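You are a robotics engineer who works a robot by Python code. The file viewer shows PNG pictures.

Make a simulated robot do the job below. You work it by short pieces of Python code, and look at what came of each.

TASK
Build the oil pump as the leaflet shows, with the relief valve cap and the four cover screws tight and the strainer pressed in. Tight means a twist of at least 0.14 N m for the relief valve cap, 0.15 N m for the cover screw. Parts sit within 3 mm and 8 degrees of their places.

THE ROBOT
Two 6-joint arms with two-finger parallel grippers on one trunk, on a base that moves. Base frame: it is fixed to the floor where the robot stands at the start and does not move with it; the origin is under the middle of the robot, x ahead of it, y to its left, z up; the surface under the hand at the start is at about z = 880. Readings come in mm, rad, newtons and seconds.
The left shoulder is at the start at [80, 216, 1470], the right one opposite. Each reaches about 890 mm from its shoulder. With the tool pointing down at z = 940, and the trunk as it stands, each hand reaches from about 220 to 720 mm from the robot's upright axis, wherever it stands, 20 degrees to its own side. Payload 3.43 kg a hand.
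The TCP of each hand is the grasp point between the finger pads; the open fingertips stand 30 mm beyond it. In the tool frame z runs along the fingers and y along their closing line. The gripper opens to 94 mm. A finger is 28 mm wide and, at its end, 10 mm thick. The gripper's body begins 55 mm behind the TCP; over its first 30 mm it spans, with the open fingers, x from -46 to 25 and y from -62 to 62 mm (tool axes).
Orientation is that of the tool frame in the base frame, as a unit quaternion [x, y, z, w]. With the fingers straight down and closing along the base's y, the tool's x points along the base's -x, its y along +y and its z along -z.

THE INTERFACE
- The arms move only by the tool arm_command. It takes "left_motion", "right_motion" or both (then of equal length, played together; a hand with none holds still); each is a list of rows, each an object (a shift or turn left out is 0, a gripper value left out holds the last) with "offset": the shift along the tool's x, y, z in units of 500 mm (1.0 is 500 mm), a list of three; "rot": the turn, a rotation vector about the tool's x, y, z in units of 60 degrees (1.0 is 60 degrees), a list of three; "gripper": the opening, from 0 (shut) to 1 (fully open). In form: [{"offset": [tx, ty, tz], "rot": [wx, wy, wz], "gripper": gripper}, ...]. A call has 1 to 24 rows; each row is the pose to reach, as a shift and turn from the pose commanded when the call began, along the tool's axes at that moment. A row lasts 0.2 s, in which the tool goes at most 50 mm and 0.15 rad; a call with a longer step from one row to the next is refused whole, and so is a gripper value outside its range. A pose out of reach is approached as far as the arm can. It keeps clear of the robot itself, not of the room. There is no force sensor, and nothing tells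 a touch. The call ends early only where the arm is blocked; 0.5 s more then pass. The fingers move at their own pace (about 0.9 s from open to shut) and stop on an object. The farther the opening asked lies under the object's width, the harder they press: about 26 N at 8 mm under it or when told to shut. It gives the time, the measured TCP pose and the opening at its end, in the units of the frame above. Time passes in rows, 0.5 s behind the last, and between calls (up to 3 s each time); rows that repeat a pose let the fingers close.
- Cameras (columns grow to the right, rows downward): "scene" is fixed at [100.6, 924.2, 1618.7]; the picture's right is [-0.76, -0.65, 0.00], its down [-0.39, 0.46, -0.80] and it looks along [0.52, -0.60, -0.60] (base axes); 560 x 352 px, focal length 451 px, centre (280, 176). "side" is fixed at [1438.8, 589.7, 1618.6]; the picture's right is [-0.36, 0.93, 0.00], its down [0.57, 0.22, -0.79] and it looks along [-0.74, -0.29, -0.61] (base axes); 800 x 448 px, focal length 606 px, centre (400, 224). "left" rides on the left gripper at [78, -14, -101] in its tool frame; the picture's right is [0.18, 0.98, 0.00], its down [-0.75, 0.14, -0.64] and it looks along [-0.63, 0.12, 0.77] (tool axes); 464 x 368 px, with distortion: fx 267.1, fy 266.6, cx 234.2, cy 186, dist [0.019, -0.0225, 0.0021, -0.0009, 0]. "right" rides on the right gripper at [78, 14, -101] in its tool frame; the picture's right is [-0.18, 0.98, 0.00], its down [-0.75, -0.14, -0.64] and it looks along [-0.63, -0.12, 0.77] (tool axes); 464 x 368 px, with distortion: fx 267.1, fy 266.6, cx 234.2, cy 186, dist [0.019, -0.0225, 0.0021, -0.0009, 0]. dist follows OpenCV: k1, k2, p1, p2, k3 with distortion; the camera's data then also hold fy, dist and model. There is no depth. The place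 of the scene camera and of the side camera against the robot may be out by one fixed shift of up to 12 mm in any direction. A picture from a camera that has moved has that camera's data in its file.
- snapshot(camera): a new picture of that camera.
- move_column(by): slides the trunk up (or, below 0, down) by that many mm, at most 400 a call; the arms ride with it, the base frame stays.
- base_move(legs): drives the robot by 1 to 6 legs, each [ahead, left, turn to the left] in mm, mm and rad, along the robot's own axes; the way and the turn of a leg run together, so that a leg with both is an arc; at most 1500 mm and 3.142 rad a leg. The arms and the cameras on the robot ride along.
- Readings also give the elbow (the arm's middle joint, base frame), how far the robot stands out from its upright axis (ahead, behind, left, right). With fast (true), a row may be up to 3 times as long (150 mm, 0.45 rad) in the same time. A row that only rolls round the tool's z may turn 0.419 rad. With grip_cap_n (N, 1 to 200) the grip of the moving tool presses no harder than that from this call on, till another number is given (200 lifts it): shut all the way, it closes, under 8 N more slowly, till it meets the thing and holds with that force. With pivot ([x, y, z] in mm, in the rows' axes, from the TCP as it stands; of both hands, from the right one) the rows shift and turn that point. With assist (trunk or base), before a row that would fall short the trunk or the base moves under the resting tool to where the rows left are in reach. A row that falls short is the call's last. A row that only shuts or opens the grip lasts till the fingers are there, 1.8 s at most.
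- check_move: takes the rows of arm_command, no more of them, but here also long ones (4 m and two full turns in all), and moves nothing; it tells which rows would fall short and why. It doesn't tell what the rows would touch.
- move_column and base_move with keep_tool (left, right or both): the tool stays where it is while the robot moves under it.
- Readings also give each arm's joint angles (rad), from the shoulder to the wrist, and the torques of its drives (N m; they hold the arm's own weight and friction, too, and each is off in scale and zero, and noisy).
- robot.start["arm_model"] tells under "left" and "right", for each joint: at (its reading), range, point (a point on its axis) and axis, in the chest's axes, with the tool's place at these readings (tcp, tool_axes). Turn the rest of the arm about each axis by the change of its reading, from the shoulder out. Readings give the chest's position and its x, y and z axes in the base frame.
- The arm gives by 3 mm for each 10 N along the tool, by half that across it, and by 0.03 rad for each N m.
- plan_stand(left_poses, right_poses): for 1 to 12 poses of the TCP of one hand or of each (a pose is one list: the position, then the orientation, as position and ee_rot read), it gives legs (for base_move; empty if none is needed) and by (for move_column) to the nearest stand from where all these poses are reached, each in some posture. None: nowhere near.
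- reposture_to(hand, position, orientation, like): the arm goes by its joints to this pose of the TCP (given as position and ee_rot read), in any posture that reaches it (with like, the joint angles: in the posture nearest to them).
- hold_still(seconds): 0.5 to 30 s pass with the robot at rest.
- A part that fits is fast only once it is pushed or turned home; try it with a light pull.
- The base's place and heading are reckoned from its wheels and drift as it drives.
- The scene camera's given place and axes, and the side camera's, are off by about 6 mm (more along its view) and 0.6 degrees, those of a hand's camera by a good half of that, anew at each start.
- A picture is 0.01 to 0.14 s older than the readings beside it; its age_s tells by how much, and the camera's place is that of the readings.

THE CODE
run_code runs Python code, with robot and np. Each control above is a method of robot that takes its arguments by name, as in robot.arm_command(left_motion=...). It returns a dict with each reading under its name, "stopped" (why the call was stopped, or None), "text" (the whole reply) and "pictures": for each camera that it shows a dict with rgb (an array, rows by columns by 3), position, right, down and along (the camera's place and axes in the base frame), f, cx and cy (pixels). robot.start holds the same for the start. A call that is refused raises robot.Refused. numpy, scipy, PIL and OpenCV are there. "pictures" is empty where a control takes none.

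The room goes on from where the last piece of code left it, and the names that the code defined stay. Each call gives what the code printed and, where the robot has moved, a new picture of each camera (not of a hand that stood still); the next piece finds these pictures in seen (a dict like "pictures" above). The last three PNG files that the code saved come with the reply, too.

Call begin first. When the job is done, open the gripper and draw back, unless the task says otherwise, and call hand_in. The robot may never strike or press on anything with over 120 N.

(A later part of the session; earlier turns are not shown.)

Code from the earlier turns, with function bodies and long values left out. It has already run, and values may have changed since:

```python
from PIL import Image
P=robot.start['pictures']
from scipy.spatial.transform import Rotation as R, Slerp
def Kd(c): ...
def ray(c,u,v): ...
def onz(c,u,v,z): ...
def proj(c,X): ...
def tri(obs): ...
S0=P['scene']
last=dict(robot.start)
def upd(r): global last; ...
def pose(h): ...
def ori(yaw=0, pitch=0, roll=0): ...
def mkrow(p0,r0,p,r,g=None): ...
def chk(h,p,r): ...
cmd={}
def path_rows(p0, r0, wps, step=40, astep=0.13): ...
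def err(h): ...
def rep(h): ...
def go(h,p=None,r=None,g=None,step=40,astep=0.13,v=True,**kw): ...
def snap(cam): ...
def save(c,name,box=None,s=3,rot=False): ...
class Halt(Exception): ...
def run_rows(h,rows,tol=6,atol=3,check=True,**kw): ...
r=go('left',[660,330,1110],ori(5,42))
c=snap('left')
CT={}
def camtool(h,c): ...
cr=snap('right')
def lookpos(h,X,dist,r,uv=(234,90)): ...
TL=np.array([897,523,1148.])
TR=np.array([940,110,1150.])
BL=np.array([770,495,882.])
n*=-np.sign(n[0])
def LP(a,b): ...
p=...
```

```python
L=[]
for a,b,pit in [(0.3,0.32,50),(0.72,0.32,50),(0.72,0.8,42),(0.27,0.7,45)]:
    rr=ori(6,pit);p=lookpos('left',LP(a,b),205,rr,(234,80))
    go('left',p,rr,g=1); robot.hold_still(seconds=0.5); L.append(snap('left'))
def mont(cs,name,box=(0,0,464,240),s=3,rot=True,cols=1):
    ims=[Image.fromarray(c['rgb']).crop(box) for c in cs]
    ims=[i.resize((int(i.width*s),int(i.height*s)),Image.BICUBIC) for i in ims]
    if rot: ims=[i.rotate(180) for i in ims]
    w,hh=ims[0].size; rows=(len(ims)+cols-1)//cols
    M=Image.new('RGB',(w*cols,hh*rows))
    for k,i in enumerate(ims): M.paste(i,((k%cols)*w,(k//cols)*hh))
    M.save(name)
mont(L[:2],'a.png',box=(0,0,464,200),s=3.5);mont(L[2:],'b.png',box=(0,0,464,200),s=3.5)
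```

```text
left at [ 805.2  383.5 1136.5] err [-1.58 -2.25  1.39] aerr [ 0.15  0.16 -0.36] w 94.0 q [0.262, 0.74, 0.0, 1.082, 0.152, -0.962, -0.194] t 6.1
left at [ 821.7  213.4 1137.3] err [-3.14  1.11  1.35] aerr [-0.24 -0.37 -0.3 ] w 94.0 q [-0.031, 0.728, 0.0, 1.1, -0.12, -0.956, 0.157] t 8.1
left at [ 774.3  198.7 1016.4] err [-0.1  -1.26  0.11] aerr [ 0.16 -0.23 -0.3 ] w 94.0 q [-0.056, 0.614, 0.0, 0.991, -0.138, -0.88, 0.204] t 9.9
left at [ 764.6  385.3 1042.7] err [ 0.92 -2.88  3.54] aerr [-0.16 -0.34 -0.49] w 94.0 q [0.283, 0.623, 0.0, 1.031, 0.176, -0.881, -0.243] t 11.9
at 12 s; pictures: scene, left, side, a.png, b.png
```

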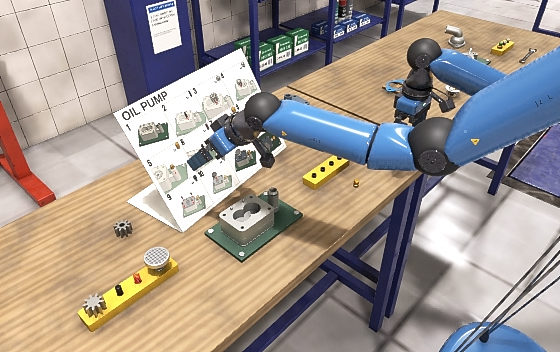

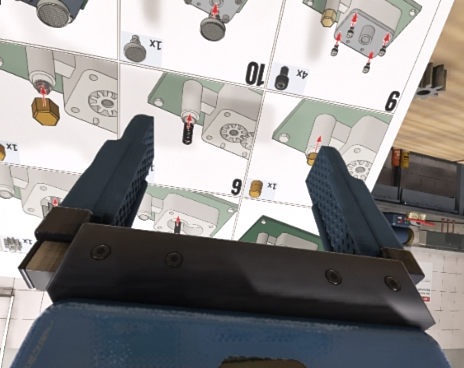

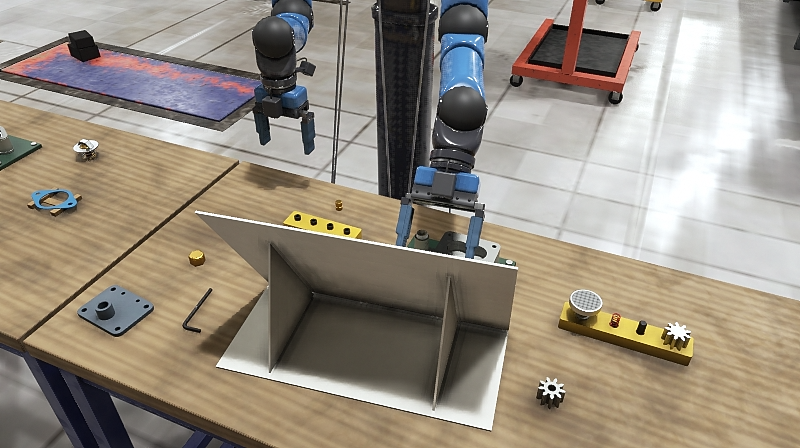

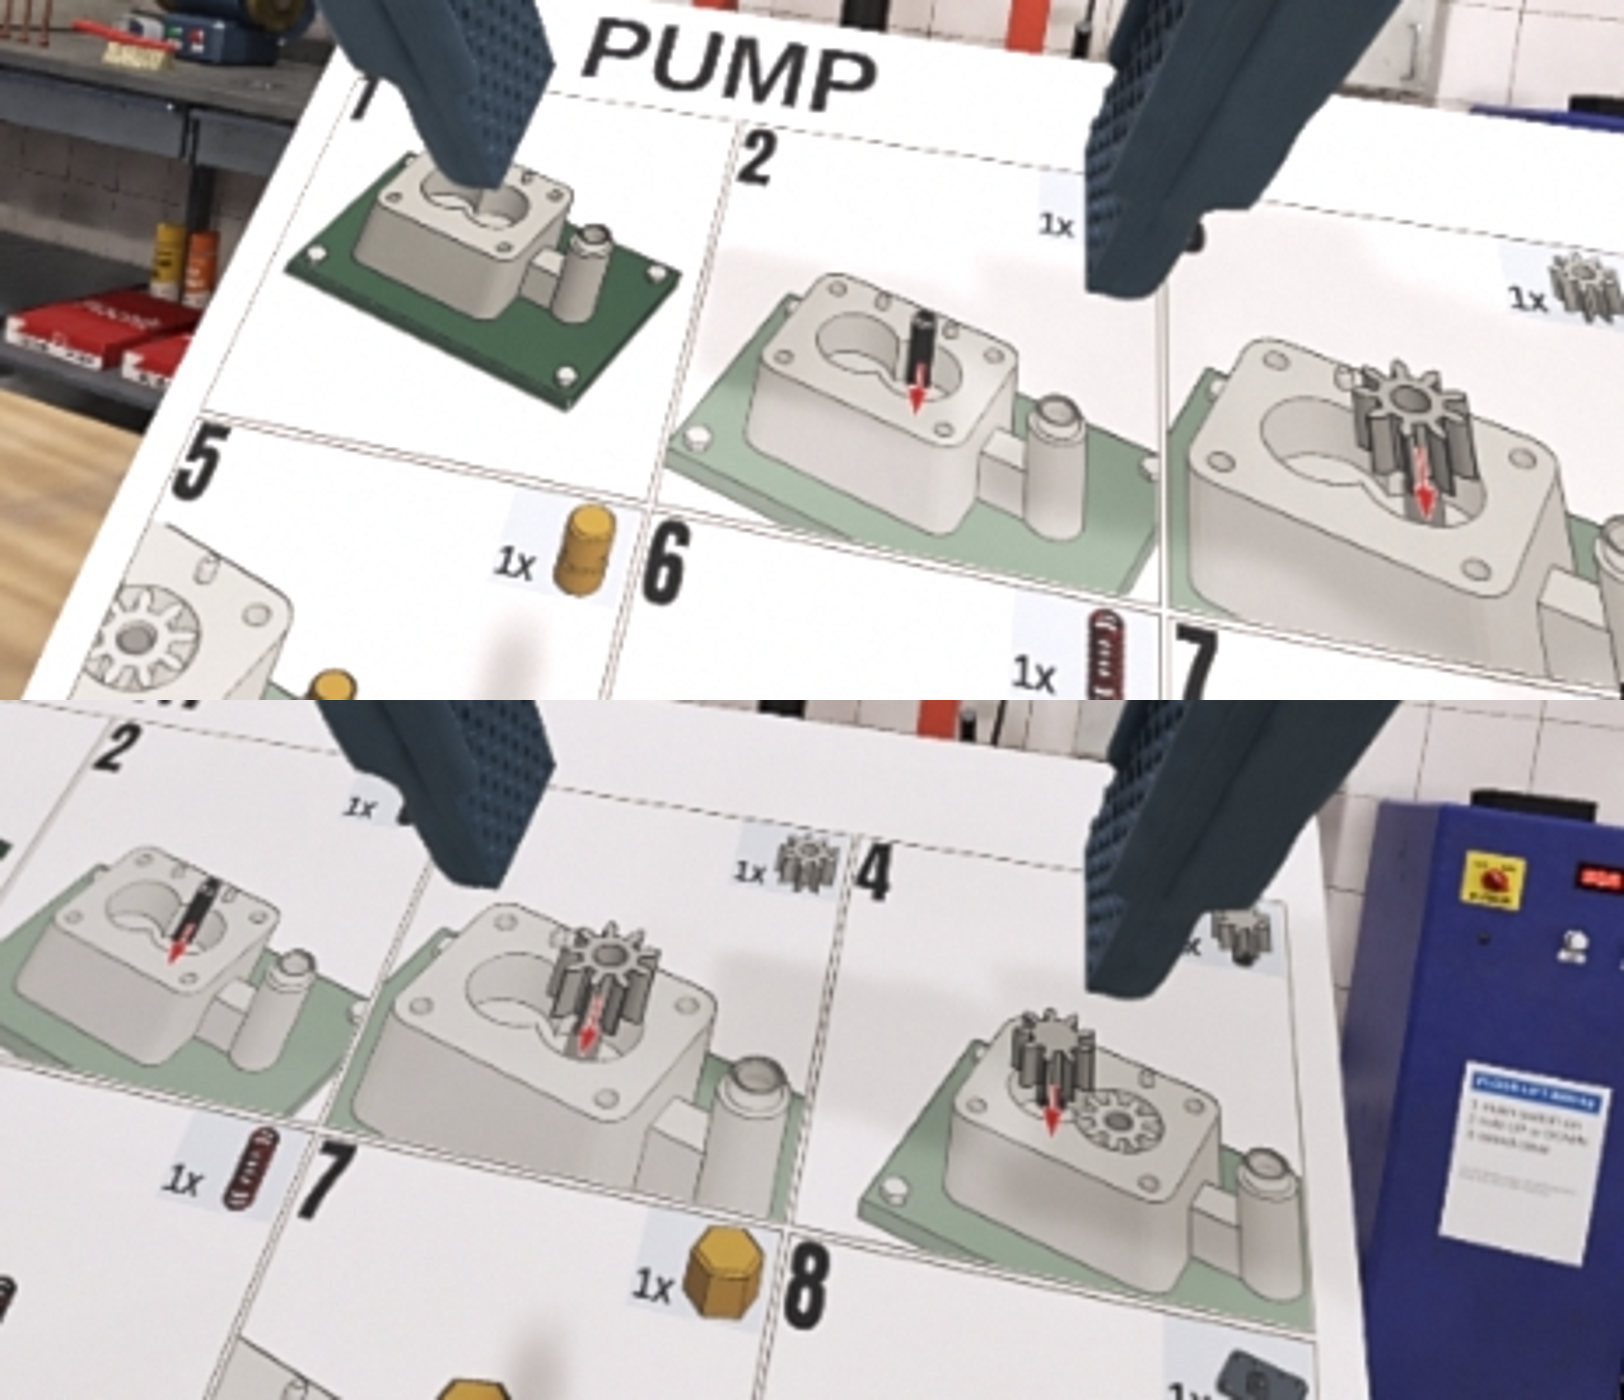

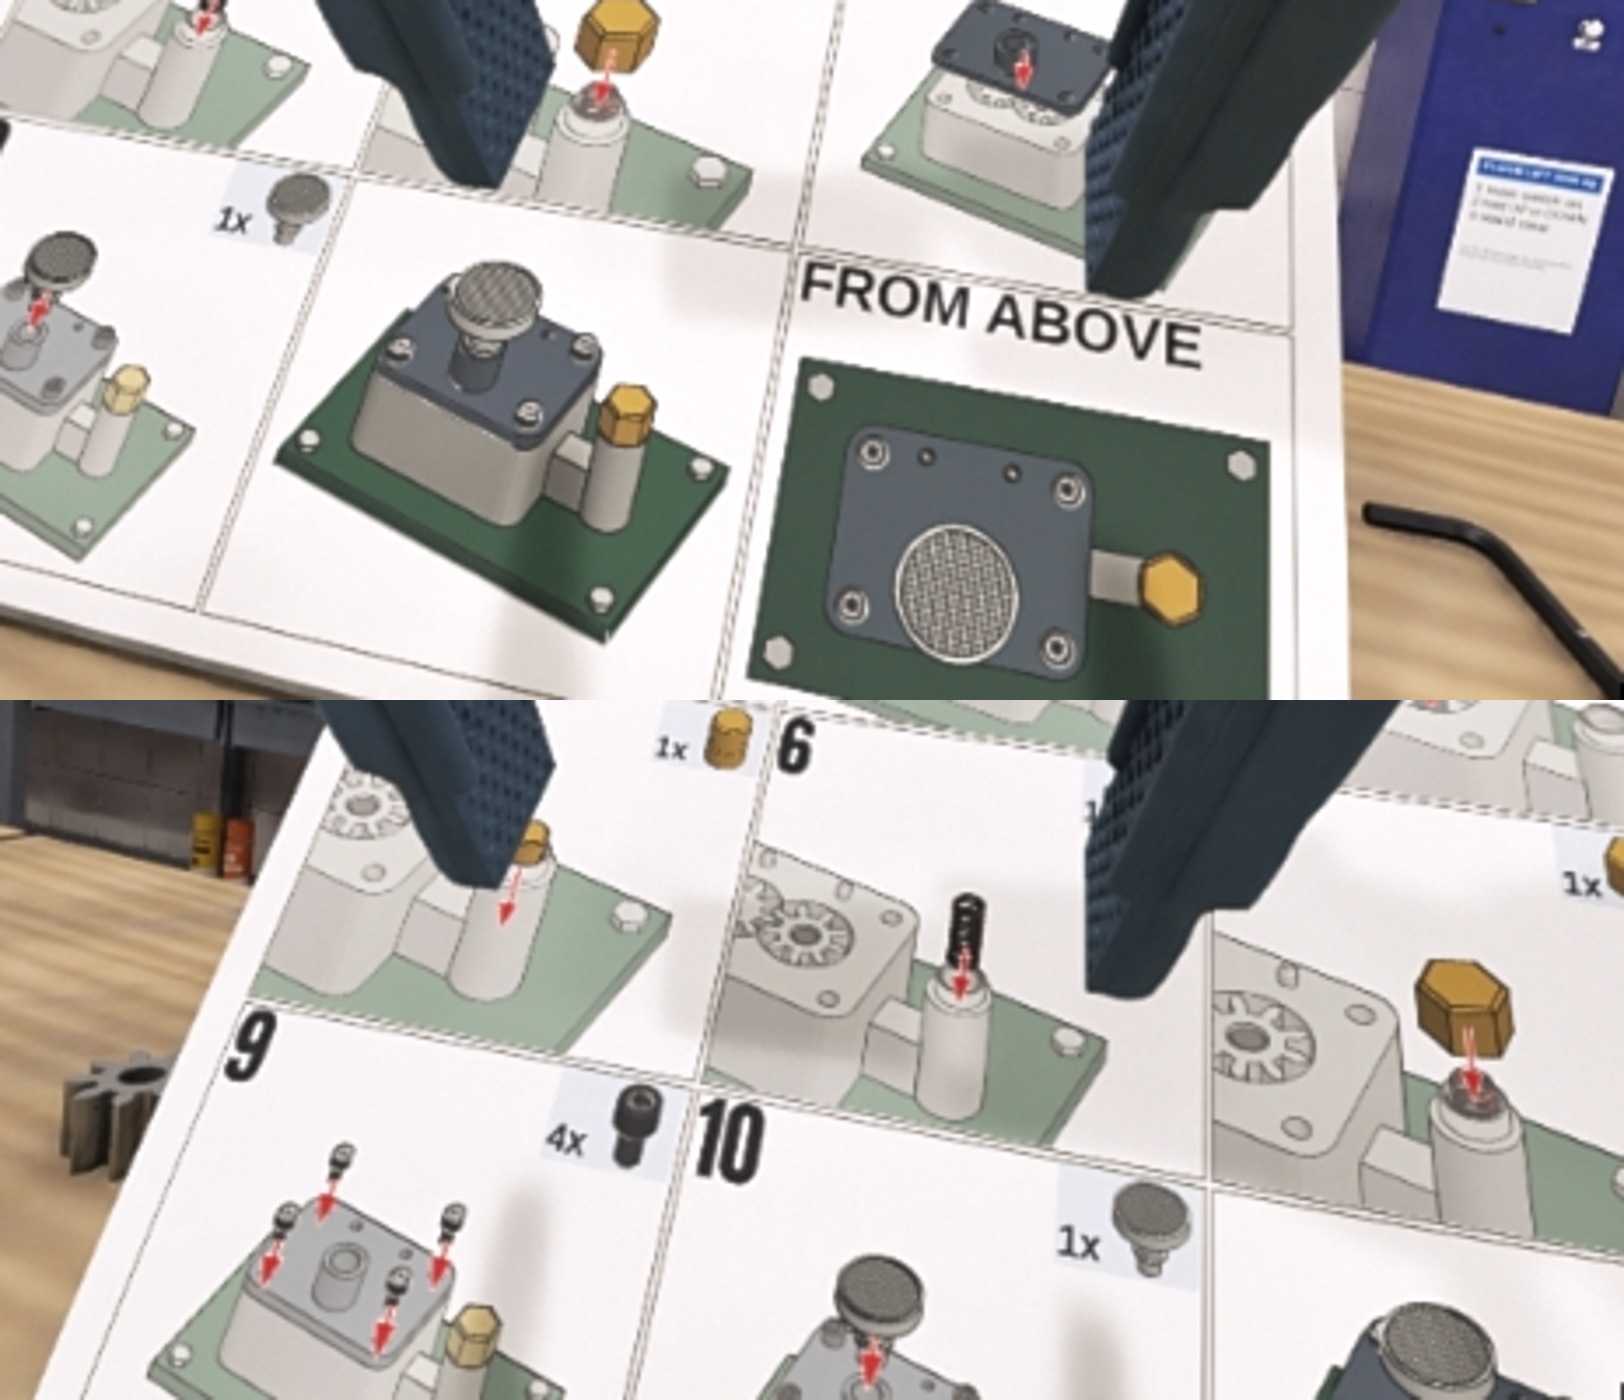

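```python
go('left',[600,380,1060],ori(0,15))
go('left',[540,380,1040],ori(0,0))
print('leg foot',onz(S0,376,329,0),'leg2',onz(S0,491,165,0), 'base edge',onz(S0,440,345,250),onz(S0,490,322,250))
c0=P['left']
print(onz(c0,92,132,0),onz(c0,352,178,0),onz(c0,75,85,200),onz(c0,345,140,200))
def pl(p,r): return list(map(float,p))+list(map(float,r.as_quat()))
Lp=[pl([640,390,950],ori()),pl([640,390,1030],ori()),pl([697,755,930],ori()),pl([858,593,915],ori())]
Rp=[pl([640,320,970],ori()),pl([950,-100,915],ori()),pl([545,110,915],ori()),pl([660,430,1020],ori())]
print(robot.plan_stand(left_poses=Lp,right_poses=Rp)['text'])
print(robot.plan_stand(left_poses=Lp)['text'])
print(robot.plan_stand(right_poses=Rp)['text'])
save(snap('scene'),'a.png',box=(260,130,560,352),s=4)
```

```text
left at [ 598.9  376.8 1061.8] err [-1.1 -3.2  1.8] aerr [ 0.01 -0.74 -0.11] w 94.0 q [0.335, 0.44, 0.0, 1.571, 0.089, -1.749, -0.311] t 13.9
left at [ 539.5  378.6 1039.1] err [-0.5 -1.4 -0.9] aerr [ 0.   -0.46 -0.23] w 94.0 q [0.342, 0.412, 0.0, 1.567, 0.003, -1.97, -0.346] t 14.9
leg foot [ 518.38 -163.42   -0.  ] leg2 [  588.23 -1625.15     0.  ] base edge [258.59 -82.62 250.  ] [ 164.68 -282.17  250.  ]
[1016.67 -170.71    0.  ] [1050.58 1125.      0.  ] [ 715.1  -103.32  200.  ] [747.18 873.76 200.  ]
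legs: None
by: None
legs: None
by: None
legs: [[300.0, 150.0, 0.0], [0.0, 0.0, 0.524]]
by: 0.0
at 15 s; pictures: scene, left, side, a.png
```

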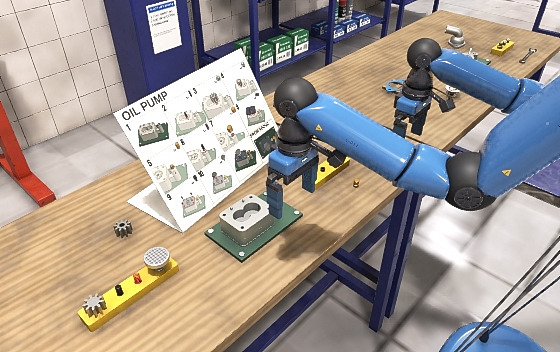

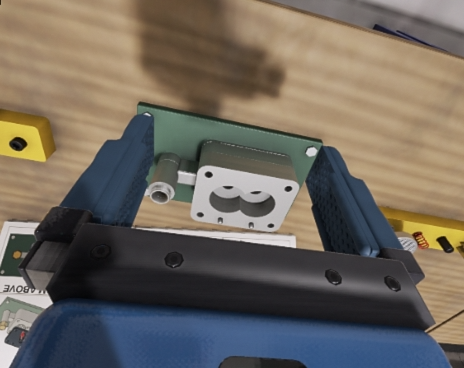

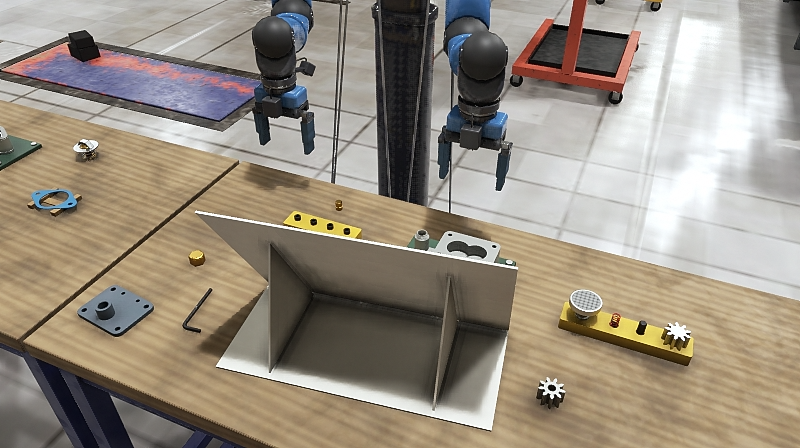

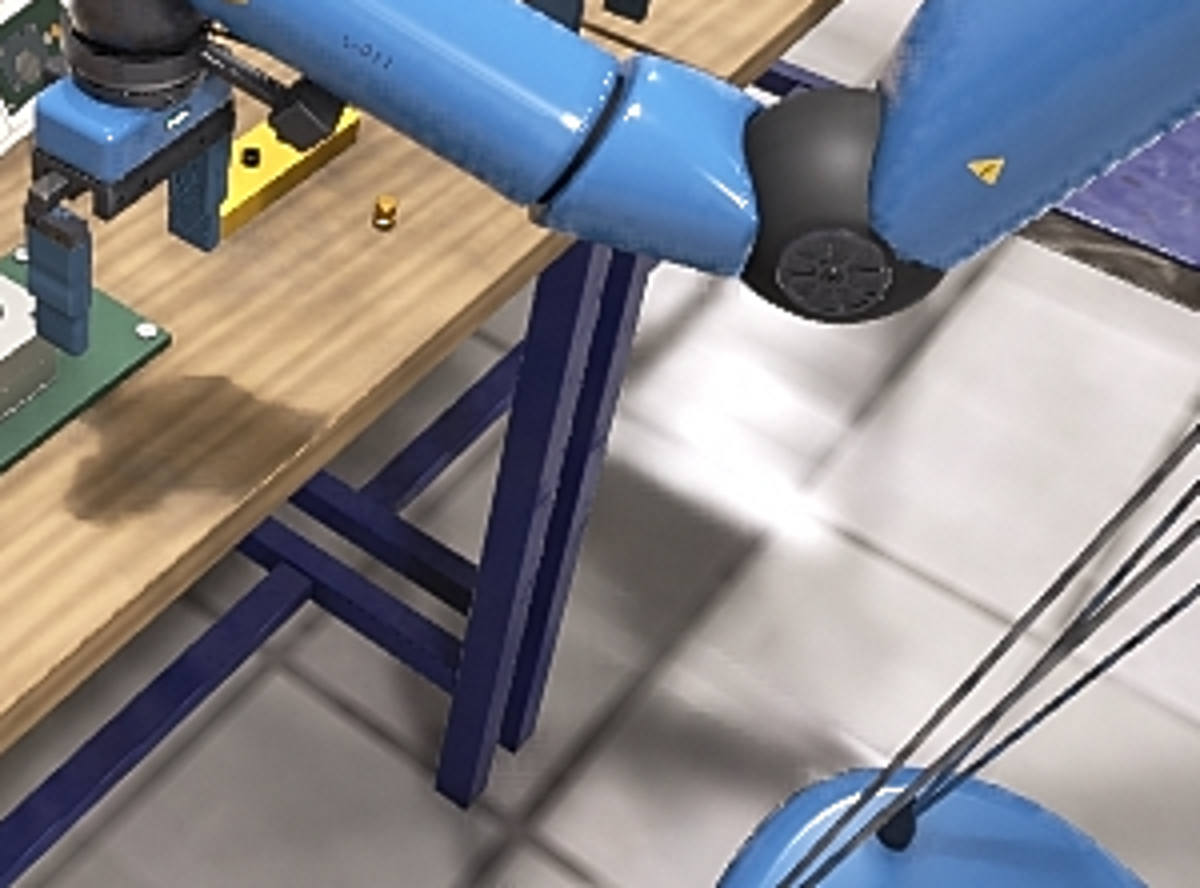

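```python
from scipy.optimize import least_squares
AM=robot.start['arm_model']
def fk(h,q,chest=None,cR=None):
    m=AM[h];T=np.eye(4)
    for i in range(7):
        a=np.array(m['axis'][i]);
        if np.linalg.norm(a)<.5: continue
        a=a/np.linalg.norm(a);pt=np.array(m['point'][i]);Rm=R.from_rotvec(a*(q[i]-m['at'][i])).as_matrix()
        Ti=np.eye(4);Ti[:3,:3]=Rm;Ti[:3,3]=pt-Rm@pt;T=T@Ti
    p=T[:3,:3]@np.array(m['tcp'])+T[:3,3];Rm=T[:3,:3]@np.array(m['tool_axes']).T
    if chest is None: chest=np.array(last['chest position']);cR=np.array(last['chest axes']).T
    return chest+cR@p,R.from_matrix(cR@Rm)
def ik(h,p,r,chest=None,cR=None,q0=None):
    idx=[0,1,3,4,5,6];rg=np.array(AM[h]['range'])[idx]
    if q0 is None:q0=[0,.4,0,1.4,0,-1.7,0]
    def f(x):
        q=np.zeros(7);q[idx]=x;pp,rr=fk(h,q,chest,cR);return np.r_[pp-p,300*(rr*r.inv()).as_rotvec()]
    s=least_squares(f,np.clip(np.array(q0)[idx],rg[:,0]+1e-3,rg[:,1]-1e-3),bounds=(rg[:,0],rg[:,1]))
    return s.x,np.linalg.norm(s.fun)
print(fk('left',last['left_joint angles'])[0],pose('left')[0])
T={'left':[('pump lo',[645,390,950]),('pump hi',[645,390,1050]),('tower hi',[645,322,1050]),('tray',[697,755,935]),('gear',[858,593,915])],
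'right':[('pump lo',[680,430,970]),('pump hi',[645,390,1060]),('tower',[645,322,970]),('cover',[950,-100,915]),('plunger',[545,110,915]),('cap',[790,-58,915]),('key',[880,10,912]),('screw',[630,80,930]),('screw hi',[630,80,1010])]}
for bx,by,hd in [(200,260,0),(220,260,0.1)]:
  print(bx,by,hd)
  for h in T:
    for nme,p in T[h]:
        o=[]
        for cz in (1505,1440,1380,1320,1260):
            q,e=ik(h,np.array(p,float),ori(),np.array([bx,by,cz]),R.from_euler('z',hd).as_matrix())
            o.append('%4.0f'%e if e>1 else 'ok(%.2f,%.2f)'%(q[2],q[4]))
        print(' ',h,nme,o)
```

```text
[ 539.02  378.12 1039.  ] [ 539.5  378.6 1039.1]
200 260 0
  left pump lo ['ok(1.67,-1.72)', 'ok(1.84,-1.92)', '  22', '  65', ' 106']
  left pump hi ['   5', '  51', '  92', ' 133', ' 173']
  left tower hi ['   1', '  47', '  89', ' 130', ' 170']
  left tray ['ok(1.08,-1.52)', 'ok(1.31,-1.73)', 'ok(1.46,-1.91)', '  17', '  57']
  left gear ['  18', 'ok(0.60,-1.40)', 'ok(0.90,-1.63)', 'ok(1.07,-1.82)', 'ok(1.18,-1.97)']
  right pump lo ['ok(0.88,-1.51)', 'ok(1.12,-1.72)', 'ok(1.27,-1.90)', '  11', '  48']
  right pump hi ['ok(1.46,-1.91)', '  20', '  60', '  99', ' 134']
  right tower ['ok(1.42,-1.71)', 'ok(1.59,-1.90)', '  17', '  59', '  99']
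  right cover ['  89', '  62', '  42', '  25', '  13']
  right plunger ['ok(1.84,-1.61)', 'ok(2.04,-1.82)', '   1', '  43', '  83']
  right cap ['ok(0.88,-1.40)', 'ok(1.15,-1.64)', 'ok(1.33,-1.82)', 'ok(1.46,-1.99)', '  35']
  right key ['  28', 'ok(0.35,-1.26)', 'ok(0.79,-1.58)', 'ok(0.98,-1.77)', 'ok(1.11,-1.93)']
  right screw ['ok(1.68,-1.66)', 'ok(1.87,-1.87)', '  11', '  53', '  95']
  right screw hi ['ok(1.90,-1.91)', '  25', '  67', ' 108', ' 149']
220 260 0.1
  left pump lo ['ok(1.65,-1.72)', 'ok(1.83,-1.92)', '  22', '  64', ' 105']
  left pump hi ['   4', '  50', '  92', ' 133', ' 173']
  left tower hi ['ok(1.84,-2.01)', '  46', '  88', ' 129', ' 169']
  left tray ['ok(1.10,-1.53)', 'ok(1.32,-1.74)', 'ok(1.47,-1.91)', '  18', '  58']
  left gear ['  18', 'ok(0.60,-1.39)', 'ok(0.89,-1.63)', 'ok(1.07,-1.81)', 'ok(1.18,-1.97)']
  right pump lo ['ok(1.12,-1.60)', 'ok(1.31,-1.80)', 'ok(1.45,-1.97)', '  32', '  70']
  right pump hi ['ok(1.61,-1.96)', '  35', '  76', ' 115', ' 153']
  right tower ['ok(1.57,-1.75)', 'ok(1.73,-1.94)', '  28', '  70', ' 111']
  right cover ['  60', '  33', '  12', 'ok(0.49,-1.53)', 'ok(0.72,-1.74)']
  right plunger ['ok(1.93,-1.59)', 'ok(2.13,-1.79)', 'ok(2.30,-1.99)', '  37', '  77']
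  right cap ['ok(1.11,-1.49)', 'ok(1.34,-1.70)', 'ok(1.50,-1.88)', '  12', '  53']
  right key ['ok(0.37,-1.16)', 'ok(0.88,-1.52)', 'ok(1.10,-1.72)', 'ok(1.24,-1.89)', '   9']
  right screw ['ok(1.80,-1.67)', 'ok(1.99,-1.87)', '  13', '  55', '  96']
  right screw hi ['ok(2.02,-1.92)', '  27', '  68', ' 109', ' 150']
at 15 s; pictures: none, as the robot has not moved
```

```python
def sync():
    for h in ('left','right'): cmd[h]=pose(h)
def column(by,**kw):
    r=upd(robot.move_column(by=by,**kw)); 
    if r['stopped']: print('STOPPED',r['stopped'])
    r=upd(robot.hold_still(seconds=0.5)); sync(); print('chest',last['chest position'],last['trunk travel left (down, up)'])
go('left',[420,250,995],ori())
go('right',[420,-200,995],ori())
column(37)
r=upd(robot.base_move(legs=[[0,260,0],[220,0,0],[0,0,0.1]]));print(r['text'])
upd(robot.hold_still(seconds=1));sync()
```

```text
left at [419.9 249.2 994.6] err [-0.1 -0.8 -0.4] aerr [ 0.11 -0.46 -0.23] w 94.0 q [0.101, -0.009, 0.0, 1.988, -0.002, -1.972, -0.105] t 16.4
right at [ 421.3 -201.7  995.3] err [ 1.3 -1.7  0.3] aerr [0.11 0.   0.  ] w 93.9 q [-0.04, -0.005, 0.0, 1.988, 0.003, -1.981, 0.042] t 17.9
chest [0.9, 0.5, 1506.4] [-838.0, 2.0]
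time_s: 24.8
left_position: [610.8, 553.9, 1030.3]
left_ee_rot: [-0.052, 0.999, -0.001, 0.001]
left_width: 94.0
left_joint angles: [0.105, -0.003, 0.0, 1.986, 0.002, -1.977, -0.106]
left_joint torques: [-0.53, 7.59, -0.37, 6.26, 0.06, -0.08, 0.01]
left_elbow: [310.5, 488.3, 1142.9]
right_position: [659.5, 104.3, 1030.7]
right_ee_rot: [-0.054, 0.999, -0.001, -0.001]
right_width: 93.9
right_joint angles: [-0.044, -0.005, 0.0, 1.986, 0.0, -1.983, 0.044]
right_joint torques: [-1.18, 7.65, -0.26, 5.16, -0.04, -0.09, -0.12]
right_elbow: [356.5, 60.7, 1141.3]
trunk travel left (down, up): [-838.0, 2.0]
robot x, y, heading: [221.7, 257.5, 0.115]
stands out: [467.0, 408.0, 354.0, 351.0]
chest position: [220.4, 260.0, 1505.4]
chest axes: [[0.9941, 0.1084, -0.0005], [-0.1084, 0.9941, -0.0008], [0.0004, 0.0009, 1.0]]
at 26 s; pictures: scene, right, left, side
```

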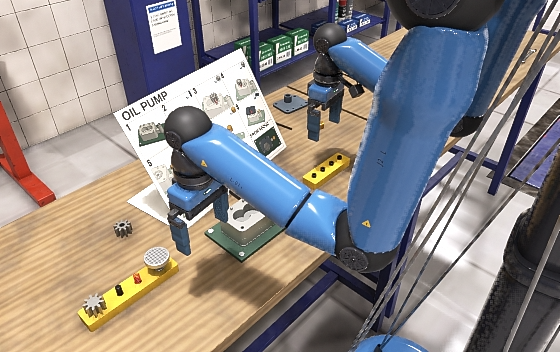

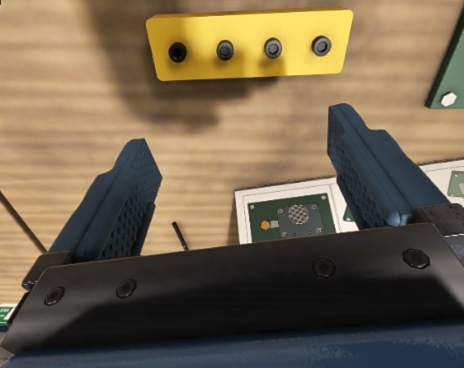

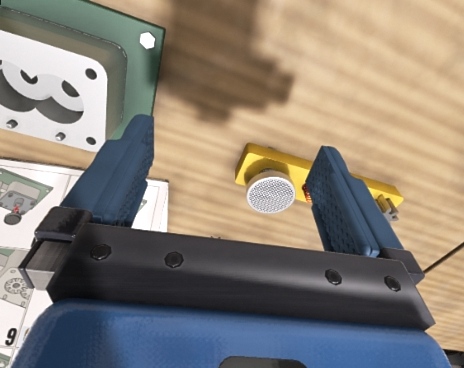

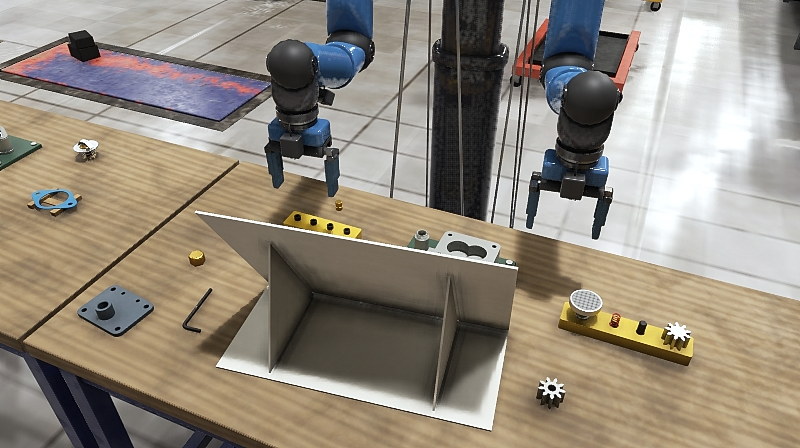

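```python
import pickle
DB=[]
def shot(h,tag='',wait=0.5):
    if wait: upd(robot.hold_still(seconds=wait))
    r=upd(robot.snapshot(camera=h)); c=r['pictures'][h]
    c=dict(c); c['h']=h;c['tag']=tag;c['tp'],c['tr']=pose(h);c['cp'],c['cr']=cmd[h];c['w']=last[h+'_width'];c['q']=last[h+'_joint angles'];c['id']=len(DB)
    DB.append(c);return c
PC=np.array([645,385,940.])
views=[(0,0,0,175,(234,70)),(0,0,0,190,(234,130)),(30,0,0,175,(234,70)),(60,0,0,175,(234,70)),(90,0,0,175,(234,70)),(120,0,0,175,(234,70)),(145,0,0,175,(234,70)),
(60,12,0,175,(234,70)),(0,15,0,170,(234,70)),(0,25,0,170,(234,70)),(0,10,15,175,(234,70)),(0,10,-15,175,(234,70)),(-30,0,0,175,(234,70)),(-60,0,0,175,(234,70)),(-90,0,0,175,(234,70)),(-120,0,0,175,(234,70)),(-150,0,0,175,(234,70))]
for y,pi_,ro,d,uv in views:
    rr=ori(y,pi_,ro);p=lookpos('left',PC,d,rr,uv)
    tips=np.array([p+rr.apply([x,yy,30]) for x in(-14,14) for yy in (-57,57)])
    q,e=ik('left',p,rr,q0=[0,.4,0,1.4,0,-1.7,np.radians(y)])
    print(y,pi_,ro,p,tips[:,2].min().round(),q,round(e,1))
```

```text
0 0 0 [ 674.11  389.8  1007.16] 977.0 [-0.33  0.16  1.7   0.   -1.87  0.22] 0.0
0 0 0 [ 634.89  382.45 1007.  ] 977.0 [-0.38  0.06  1.82  0.   -1.89  0.27] 0.0
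30 0 0 [ 667.81  403.71 1007.16] 977.0 [-0.3   0.14  1.73  0.   -1.87  0.72] 0.0
60 0 0 [ 655.4   412.6  1007.16] 977.0 [-0.29  0.1   1.78  0.   -1.88  1.22] 0.0
90 0 0 [ 640.2   414.11 1007.16] 977.0 [-0.29  0.06  1.83  0.   -1.89  1.75] 0.0
120 0 0 [ 626.29  407.81 1007.16] 977.0 [-0.31  0.03  1.87  0.   -1.9   2.3 ] 0.0
145 0 0 [ 618.41  397.77 1007.16] 977.0 [-0.35  0.01  1.89  0.   -1.9   2.77] 0.0
60 12 0 [ 648.1   399.96 1011.74] 979.0 [-0.43  0.06  1.83 -0.21 -1.84  1.31] 0.0
0 15 0 [ 658.31  390.04 1008.13] 976.0 [-0.38 -0.02  1.9  -0.07 -1.63  0.26] 0.0
0 25 0 [ 646.28  390.04 1009.4 ] 976.0 [-0.42 -0.15  2.   -0.13 -1.43  0.3 ] 0.0
0 10 15 [ 662.18  372.25 1010.16] 965.0 [-0.54  0.1   1.76 -0.32 -1.8   0.37] 0.0
0 10 -15 [ 662.61  407.01 1007.71] 962.0 [-0.17  0.01  1.86  0.25 -1.68  0.09] 0.0
-30 0 0 [ 672.6   374.6  1007.16] 977.0 [-0.37  0.17  1.7   0.   -1.86 -0.26] 0.0
-60 0 0 [ 663.71  362.19 1007.16] 977.0 [-0.4   0.15  1.71  0.   -1.87 -0.75] 0.0
-90 0 0 [ 649.8   355.89 1007.16] 977.0 [-0.43  0.12  1.75  0.   -1.88 -1.25] 0.0
-120 0 0 [ 634.6   357.4  1007.16] 977.0 [-0.44  0.08  1.8   0.   -1.89 -1.76] 0.0
-150 0 0 [ 622.19  366.29 1007.16] 977.0 [-0.43  0.04  1.85  0.   -1.89 -2.3 ] 0.0
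at 26 s; pictures: none, as the robot has not moved
```

```python
cal=[]
for y,pi_,ro,d,uv in views:
    rr=ori(y,pi_,ro);p=lookpos('left',PC,d+(12 if ro else 4),rr,uv)
    go('left',p,rr,v=False); cal.append(shot('left','cal'))
    e,a=err('left');print(y,e,a)
mont(cal[:9],'a.png',box=(80,0,390,200),s=1.7,rot=False,cols=3);mont(cal[9:],'b.png',box=(80,0,390,200),s=1.7,rot=False,cols=3)
save(cal[0],'c.png',box=(100,0,370,170),s=6)
```

```text
0 [-1.6  -1.1  -0.39] [0.   0.11 0.  ]
0 [-2.54 -0.11 -0.23] [ 0.   -0.11  0.  ]
30 [ 0.25  1.82 -0.99] [ 0.11  0.03 -0.09]
60 [-0.81  1.26 -1.69] [0.14 0.21 0.1 ]
90 [-1.4   1.4  -0.89] [0.08 0.24 0.16]
120 [-0.92  0.75 -1.69] [ 0.04 -0.16  0.1 ]
145 [-0.83  0.41 -1.69] [ 0.26 -0.32  0.09]
60 [-0.63  1.97 -0.56] [ 0.05 -0.17  0.08]
0 [-1.95  1.96  0.55] [ 0.11 -0.29  0.01]
0 [-1.25  0.66 -0.31] [-0.25 -0.18  0.06]
0 [-1.1   0.8  -0.28] [ 0.01 -0.29 -0.08]
0 [-1.88 -0.12  0.46] [ 0.1  -0.27  0.2 ]
-30 [-0.44  0.61 -0.19] [ 0.08 -0.14  0.45]
-60 [ 0.72  1.85 -0.79] [ 0.04 -0.16 -0.  ]
-90 [-0.4   2.1  -0.49] [-0.08 -0.08  0.08]
-120 [-0.89  1.54 -1.29] [-0.2  -0.11  0.16]
-150 [-0.05  0.38 -0.19] [-0.19 -0.17 -0.09]
at 59 s; pictures: scene, left, side, a.png, b.png, c.png
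```

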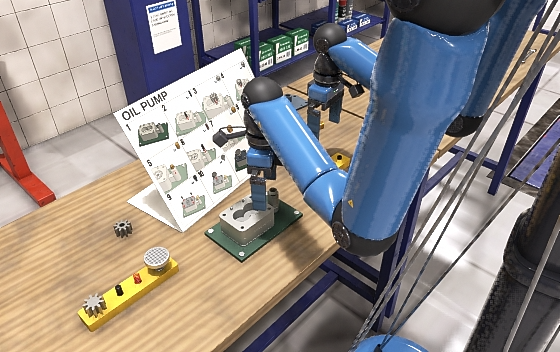

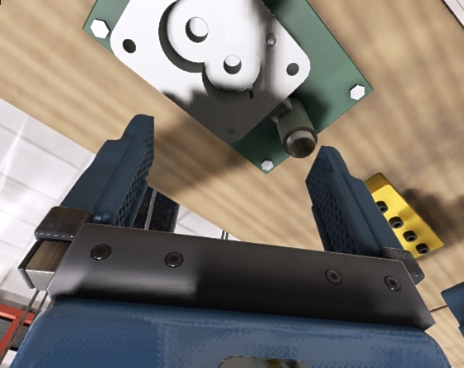

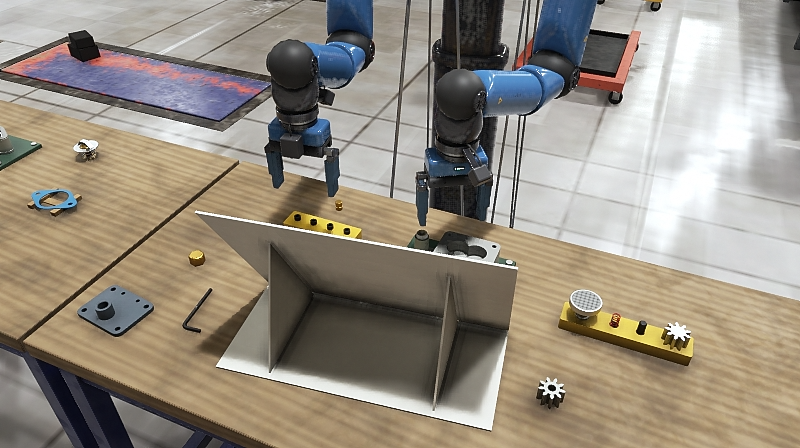

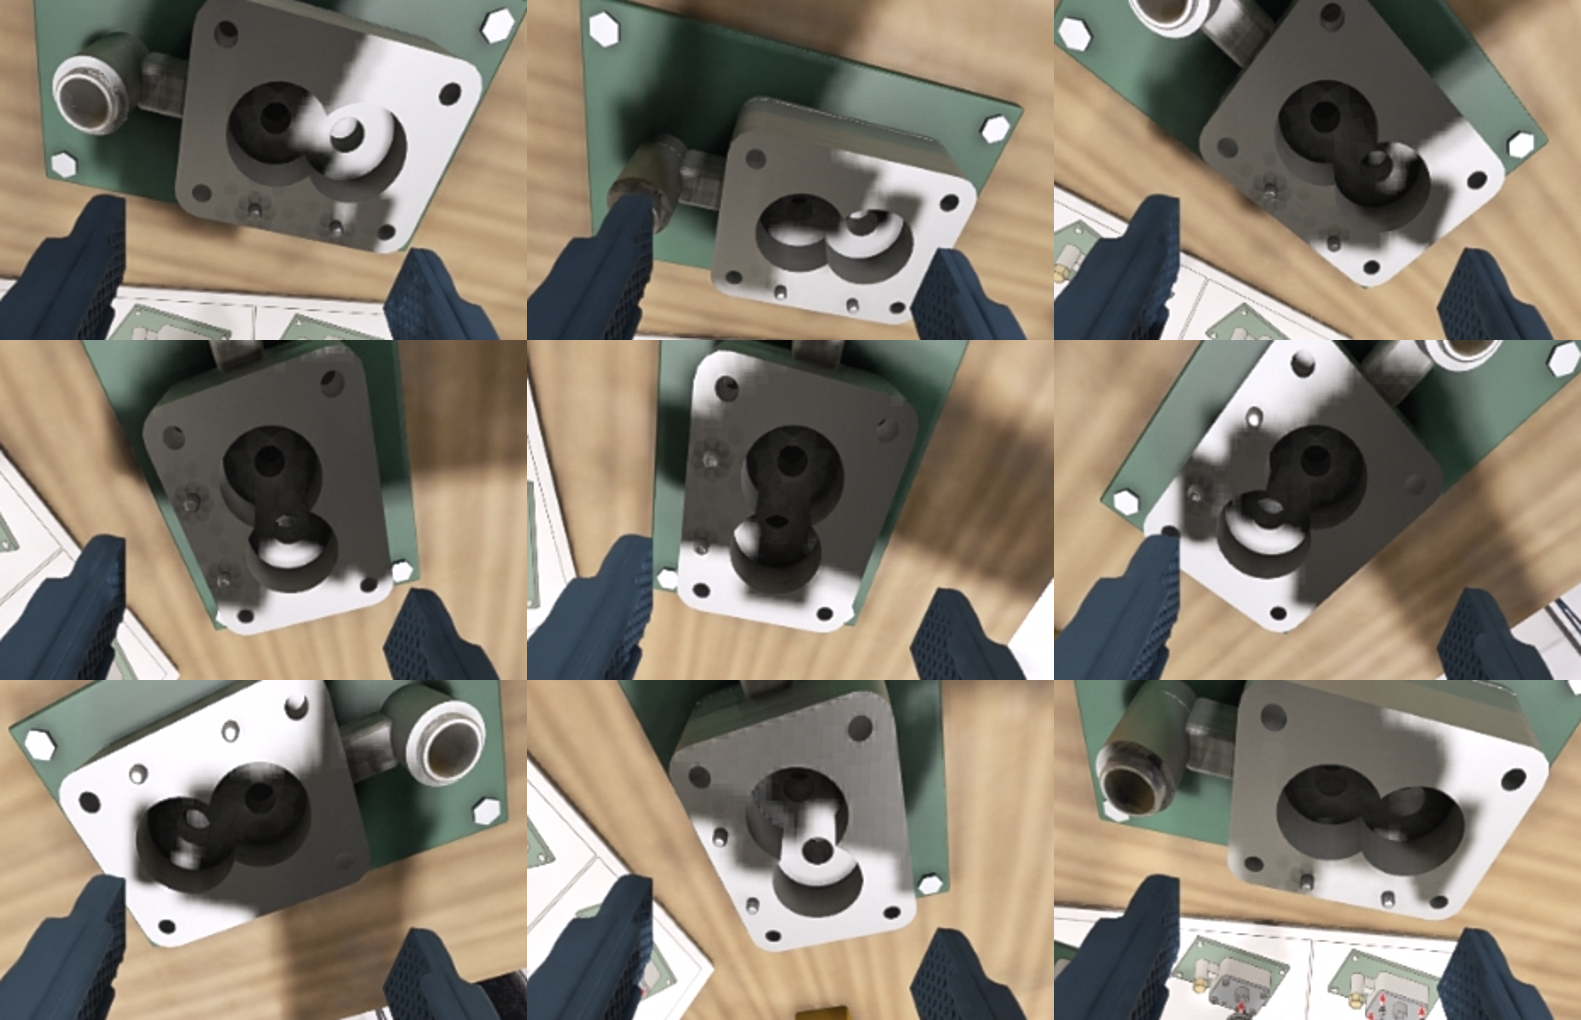

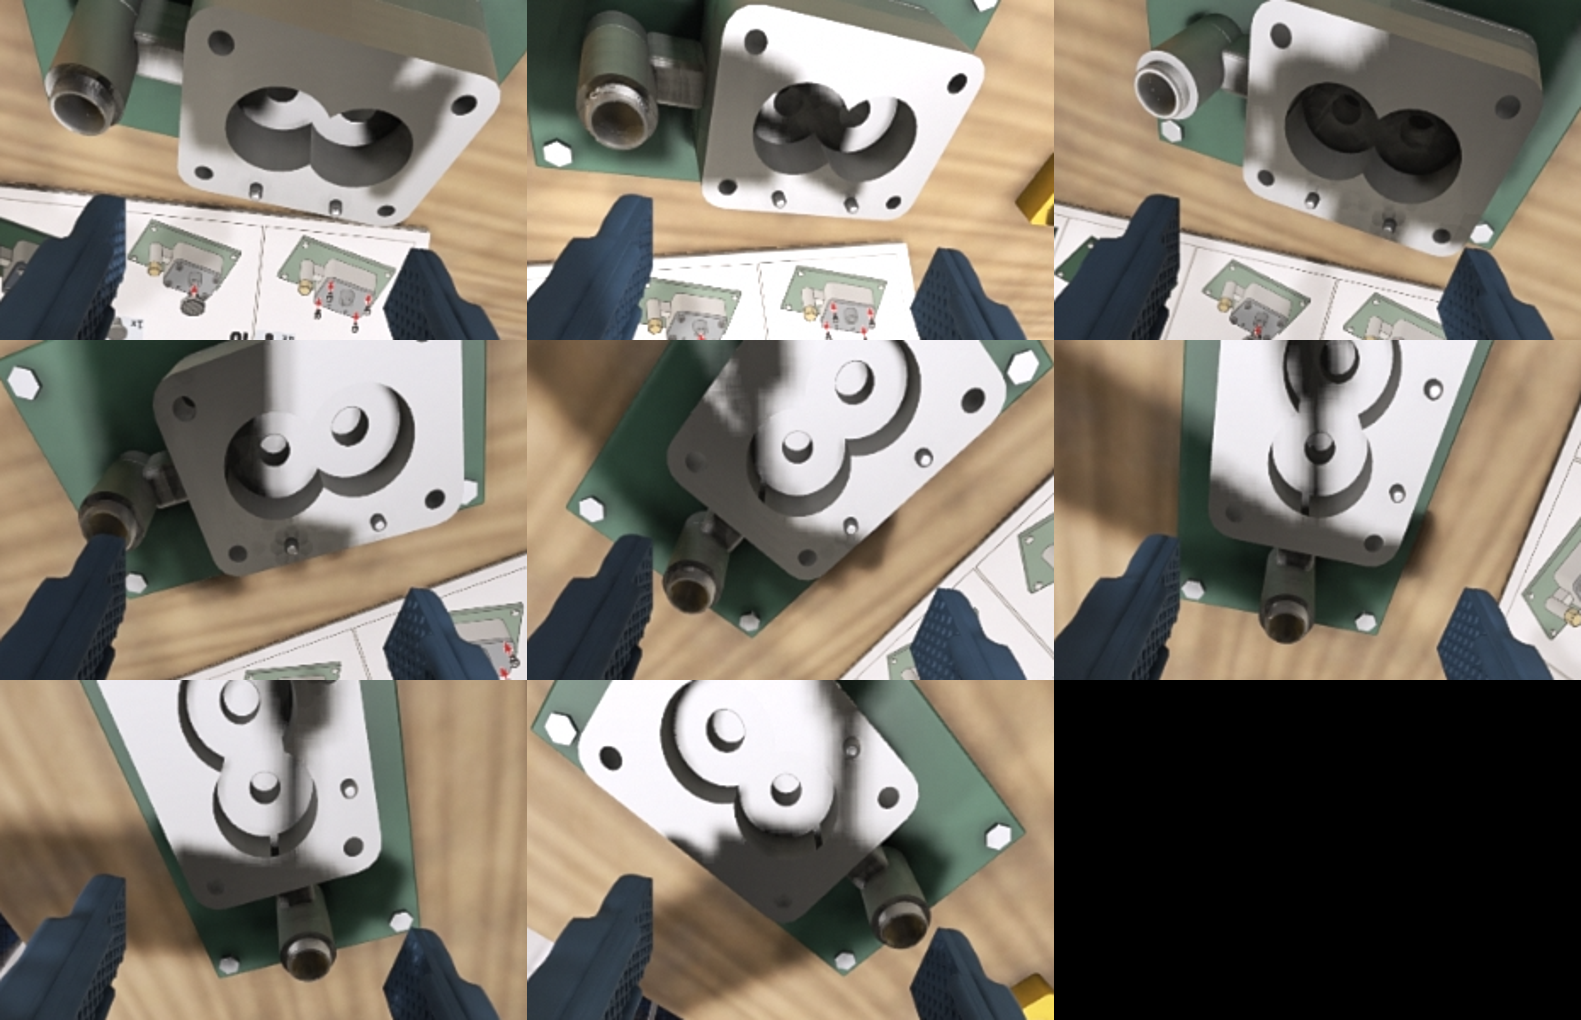

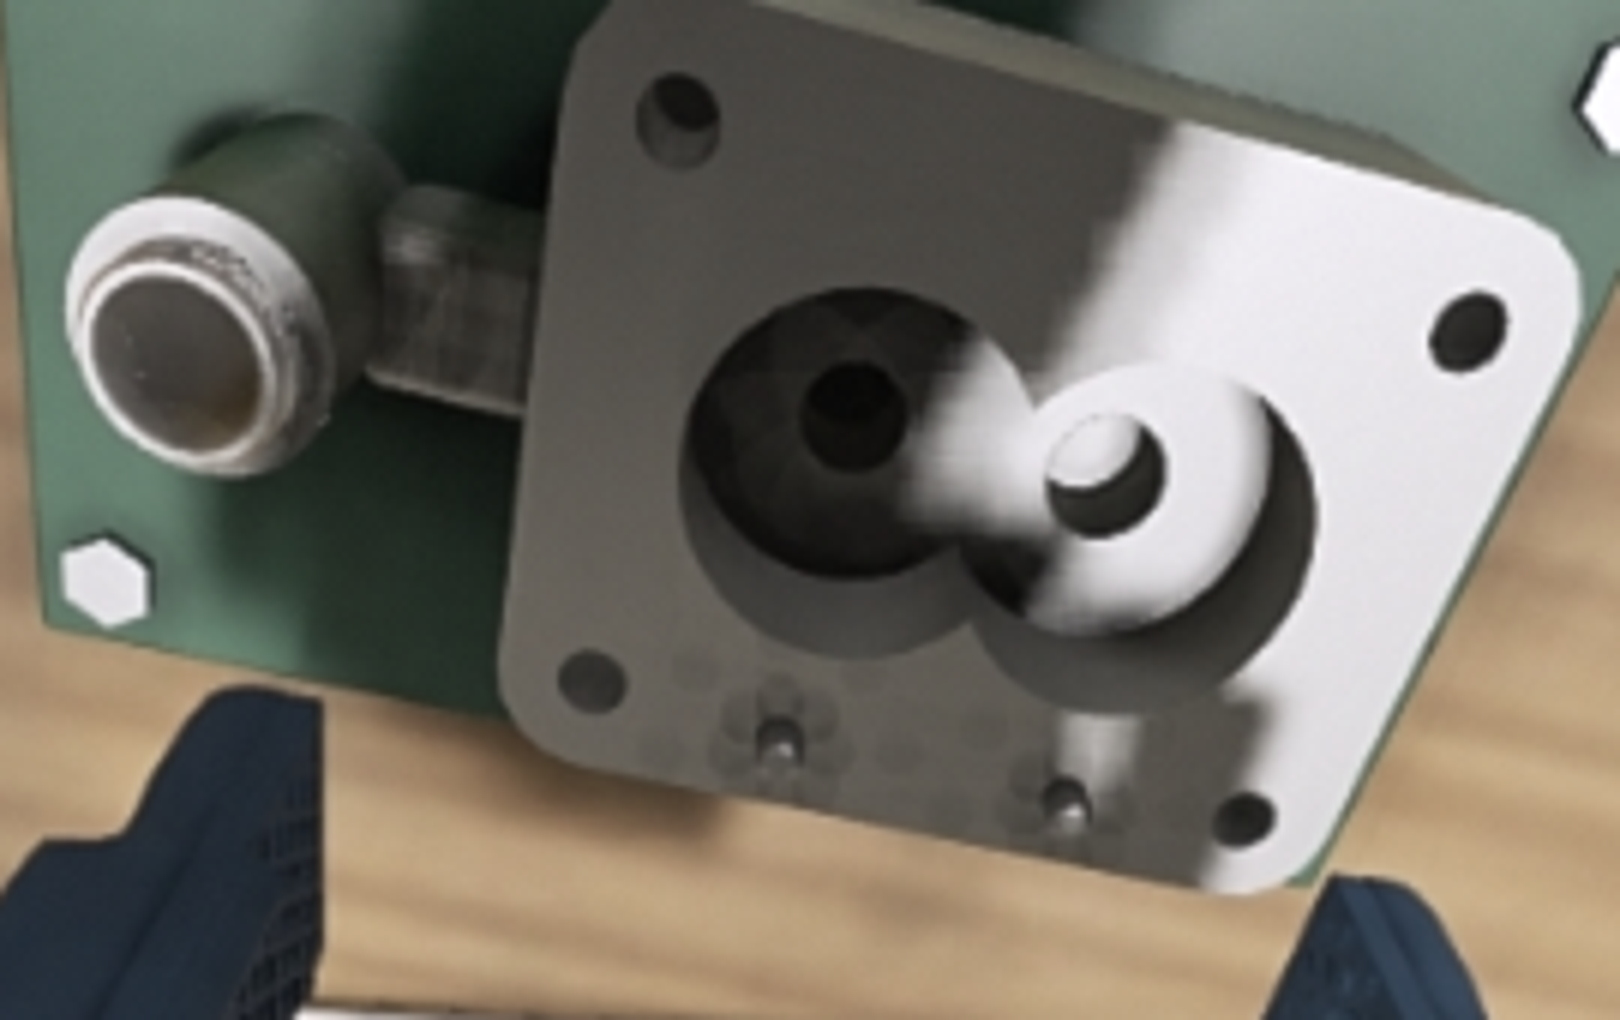

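```python
obs0={0:dict(NR=(226,34),NL=(450,93),FR=(201,193),FL=(387,232),NLb=(498,25),FRb=(63,164)),
1:dict(NR=(755,158),NL=(949,202),FR=(734,277),FL=(897,307),NRb=(604,29),NLb=(995,129)),
2:dict(NR=(1331,16),NL=(1477,180),FR=(1227,147),FL=(1371,267),FRb=(1075,34),NLb=(1520,145)),
3:dict(NR=(332,383),NL=(369,584),FR=(174,437),FL=(246,616),NLb=(402,571)),
4:dict(NR=(887,429),NL=(825,613),FR=(727,388),FL=(702,590),FLb=(668,578)),
5:dict(NR=(1415,484),NL=(1278,613),FR=(1303,363),FLb=(1126,503),NRb=(1563,358)),
6:dict(FR=(297,706),FL=(90,802),NL=(167,926),NR=(344,861),FLb=(40,745),NRb=(486,811)),
7:dict(NR=(860,728),FR=(699,777),FL=(773,936),NL=(892,912),NLb=(931,884)),
8:dict(NR=(1273,716),NL=(1514,779),FR=(1254,863),FL=(1439,902)),
9:dict(NR=(221,42),NL=(464,104),FR=(203,173),FL=(386,210)),
10:dict(NR=(756,41),NL=(957,82),FR=(727,187),FL=(893,202),FRb=(557,153)),
11:dict(NR=(1281,35),NL=(1508,107),FR=(1266,177),FL=(1441,236),FRb=(1171,131),FLb=(1483,232)),
12:dict(NR=(184,408),FR=(237,553),FL=(435,498),NRb=(23,382),FRb=(134,583)),
13:dict(NR=(695,460),FR=(807,557),FL=(973,400),NRb=(591,509),FRb=(750,622),FLb=(1023,366)),
14:dict(NR=(1233,513),FR=(1374,543),NRb=(1193,590),FRb=(1365,621)),
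15:dict(NR=(215,886),FR=(353,846),NRb=(229,965),FRb=(401,920)),
16:dict(NL=(611,758),FR=(888,797),NR=(783,901),NLb=(561,727),FRb=(998,836),NRb=(845,960))}
O=[(i,k,np.array([(U%527+.5)/1.7-.5+80,(V%340+.5)/1.7-.5])) for i,d in obs0.items() for k,(U,V) in d.items()]
names=sorted({k for _,k,_ in O})
X0={k:tri([(cal[i],*uv) for i,kk,uv in O if kk==k])[0] for k in names};print(X0)
print('cam-in-tool per picture');
for c in cal[:5]:
    print(c['tr'].inv().apply(c['position']-c['tp']),np.degrees((R.from_matrix(CT['left'][1]).inv()*c['tr'].inv()*R.from_matrix(np.array([c['right'],c['down'],c['along']]).T)).as_rotvec()))
fx,fy,cx,cy=267.1,266.6,234.2,186.;k1,k2,p1,p2=0.019,-0.0225,0.0021,-0.0009
def pcam(Y):
    x=Y[...,0]/Y[...,2];y=Y[...,1]/Y[...,2];r2=x*x+y*y;d=1+k1*r2+k2*r2*r2
    return np.stack([fx*(x*d+2*p1*x*y+p2*(r2+2*x*x))+cx,fy*(y*d+p1*(r2+2*y*y)+2*p2*x*y)+cy],-1)
HE={h:(CT[h][0].copy(),R.from_matrix(CT[h][1])) for h in CT}
def ba0(x):
    t=HE['left'][0]+x[:3];Rc=HE['left'][1]*R.from_rotvec(x[3:6]/200);X=dict(zip(names,x[6:6+3*len(names)].reshape(-1,3)));D=x[6+3*len(names):].reshape(-1,6)
    res=[]
    cams=[]
    for c,d in zip(cal,D):
        tr=R.from_rotvec(d[3:]/200)*c['tr'];cams.append((c['tp']+d[:3]+tr.apply(t),(tr*Rc).as_matrix()))
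    for i,k,uv in O: res+=list((pcam((X[k]-cams[i][0])@cams[i][1])-uv)/0.4)
    return np.r_[res,D.ravel()/0.5,x[:3]/3,x[3:6]/1.2]
x=np.r_[np.zeros(6),np.array([X0[k] for k in names]).ravel(),np.zeros(6*17)]
s=least_squares(ba0,x,loss='soft_l1');x=s.x
print(x[:3],np.degrees(x[3:6]/200));X1=dict(zip(names,x[6:30].reshape(-1,3)));print(X1);D1=x[30:].reshape(-1,6);print(D1.std(0),np.sqrt((s.fun[:2*len(O)]**2).mean())*.4)
```

```text
{'FL': array([673.42, 441.3 , 947.42]), 'FLb': array([693.14, 463.92, 907.17]), 'FR': array([669.7 , 365.26, 949.15]), 'FRb': array([687.89, 300.86, 909.08]), 'NL': array([619.06, 442.91, 947.98]), 'NLb': array([600.82, 465.91, 909.52]), 'NR': array([616.76, 367.29, 948.6 ]), 'NRb': array([594.9 , 304.23, 909.95])}
cam-in-tool per picture
[  76.7   -13.7  -100.95] [-0.18  0.16  0.03]
[ 78.4  -14.   -99.46] [-0.1   0.25  0.04]
[  77.61  -14.89 -100.57] [-0.17  0.14  0.15]
[  77.18  -16.14 -100.69] [-0.1  -0.08  0.06]
[  79.2   -15.15 -101.18] [-0.22  0.02  0.04]
[ 4.88 -3.87 -1.26] [-0.02  0.29  0.07]
{'FL': array([674.6 , 443.88, 938.34]), 'FLb': array([697.24, 469.26, 892.99]), 'FR': array([671.61, 363.41, 938.41]), 'FRb': array([690.81, 293.66, 893.71]), 'NL': array([617.71, 446.15, 938.08]), 'NLb': array([597.12, 473.18, 892.78]), 'NR': array([614.66, 365.53, 938.35]), 'NRb': array([590.56, 297.5 , 893.95])}
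[0.38 0.49 0.53 0.23 0.19 0.21] 0.2488193618250487
at 59 s; pictures: none, as the robot has not moved
```

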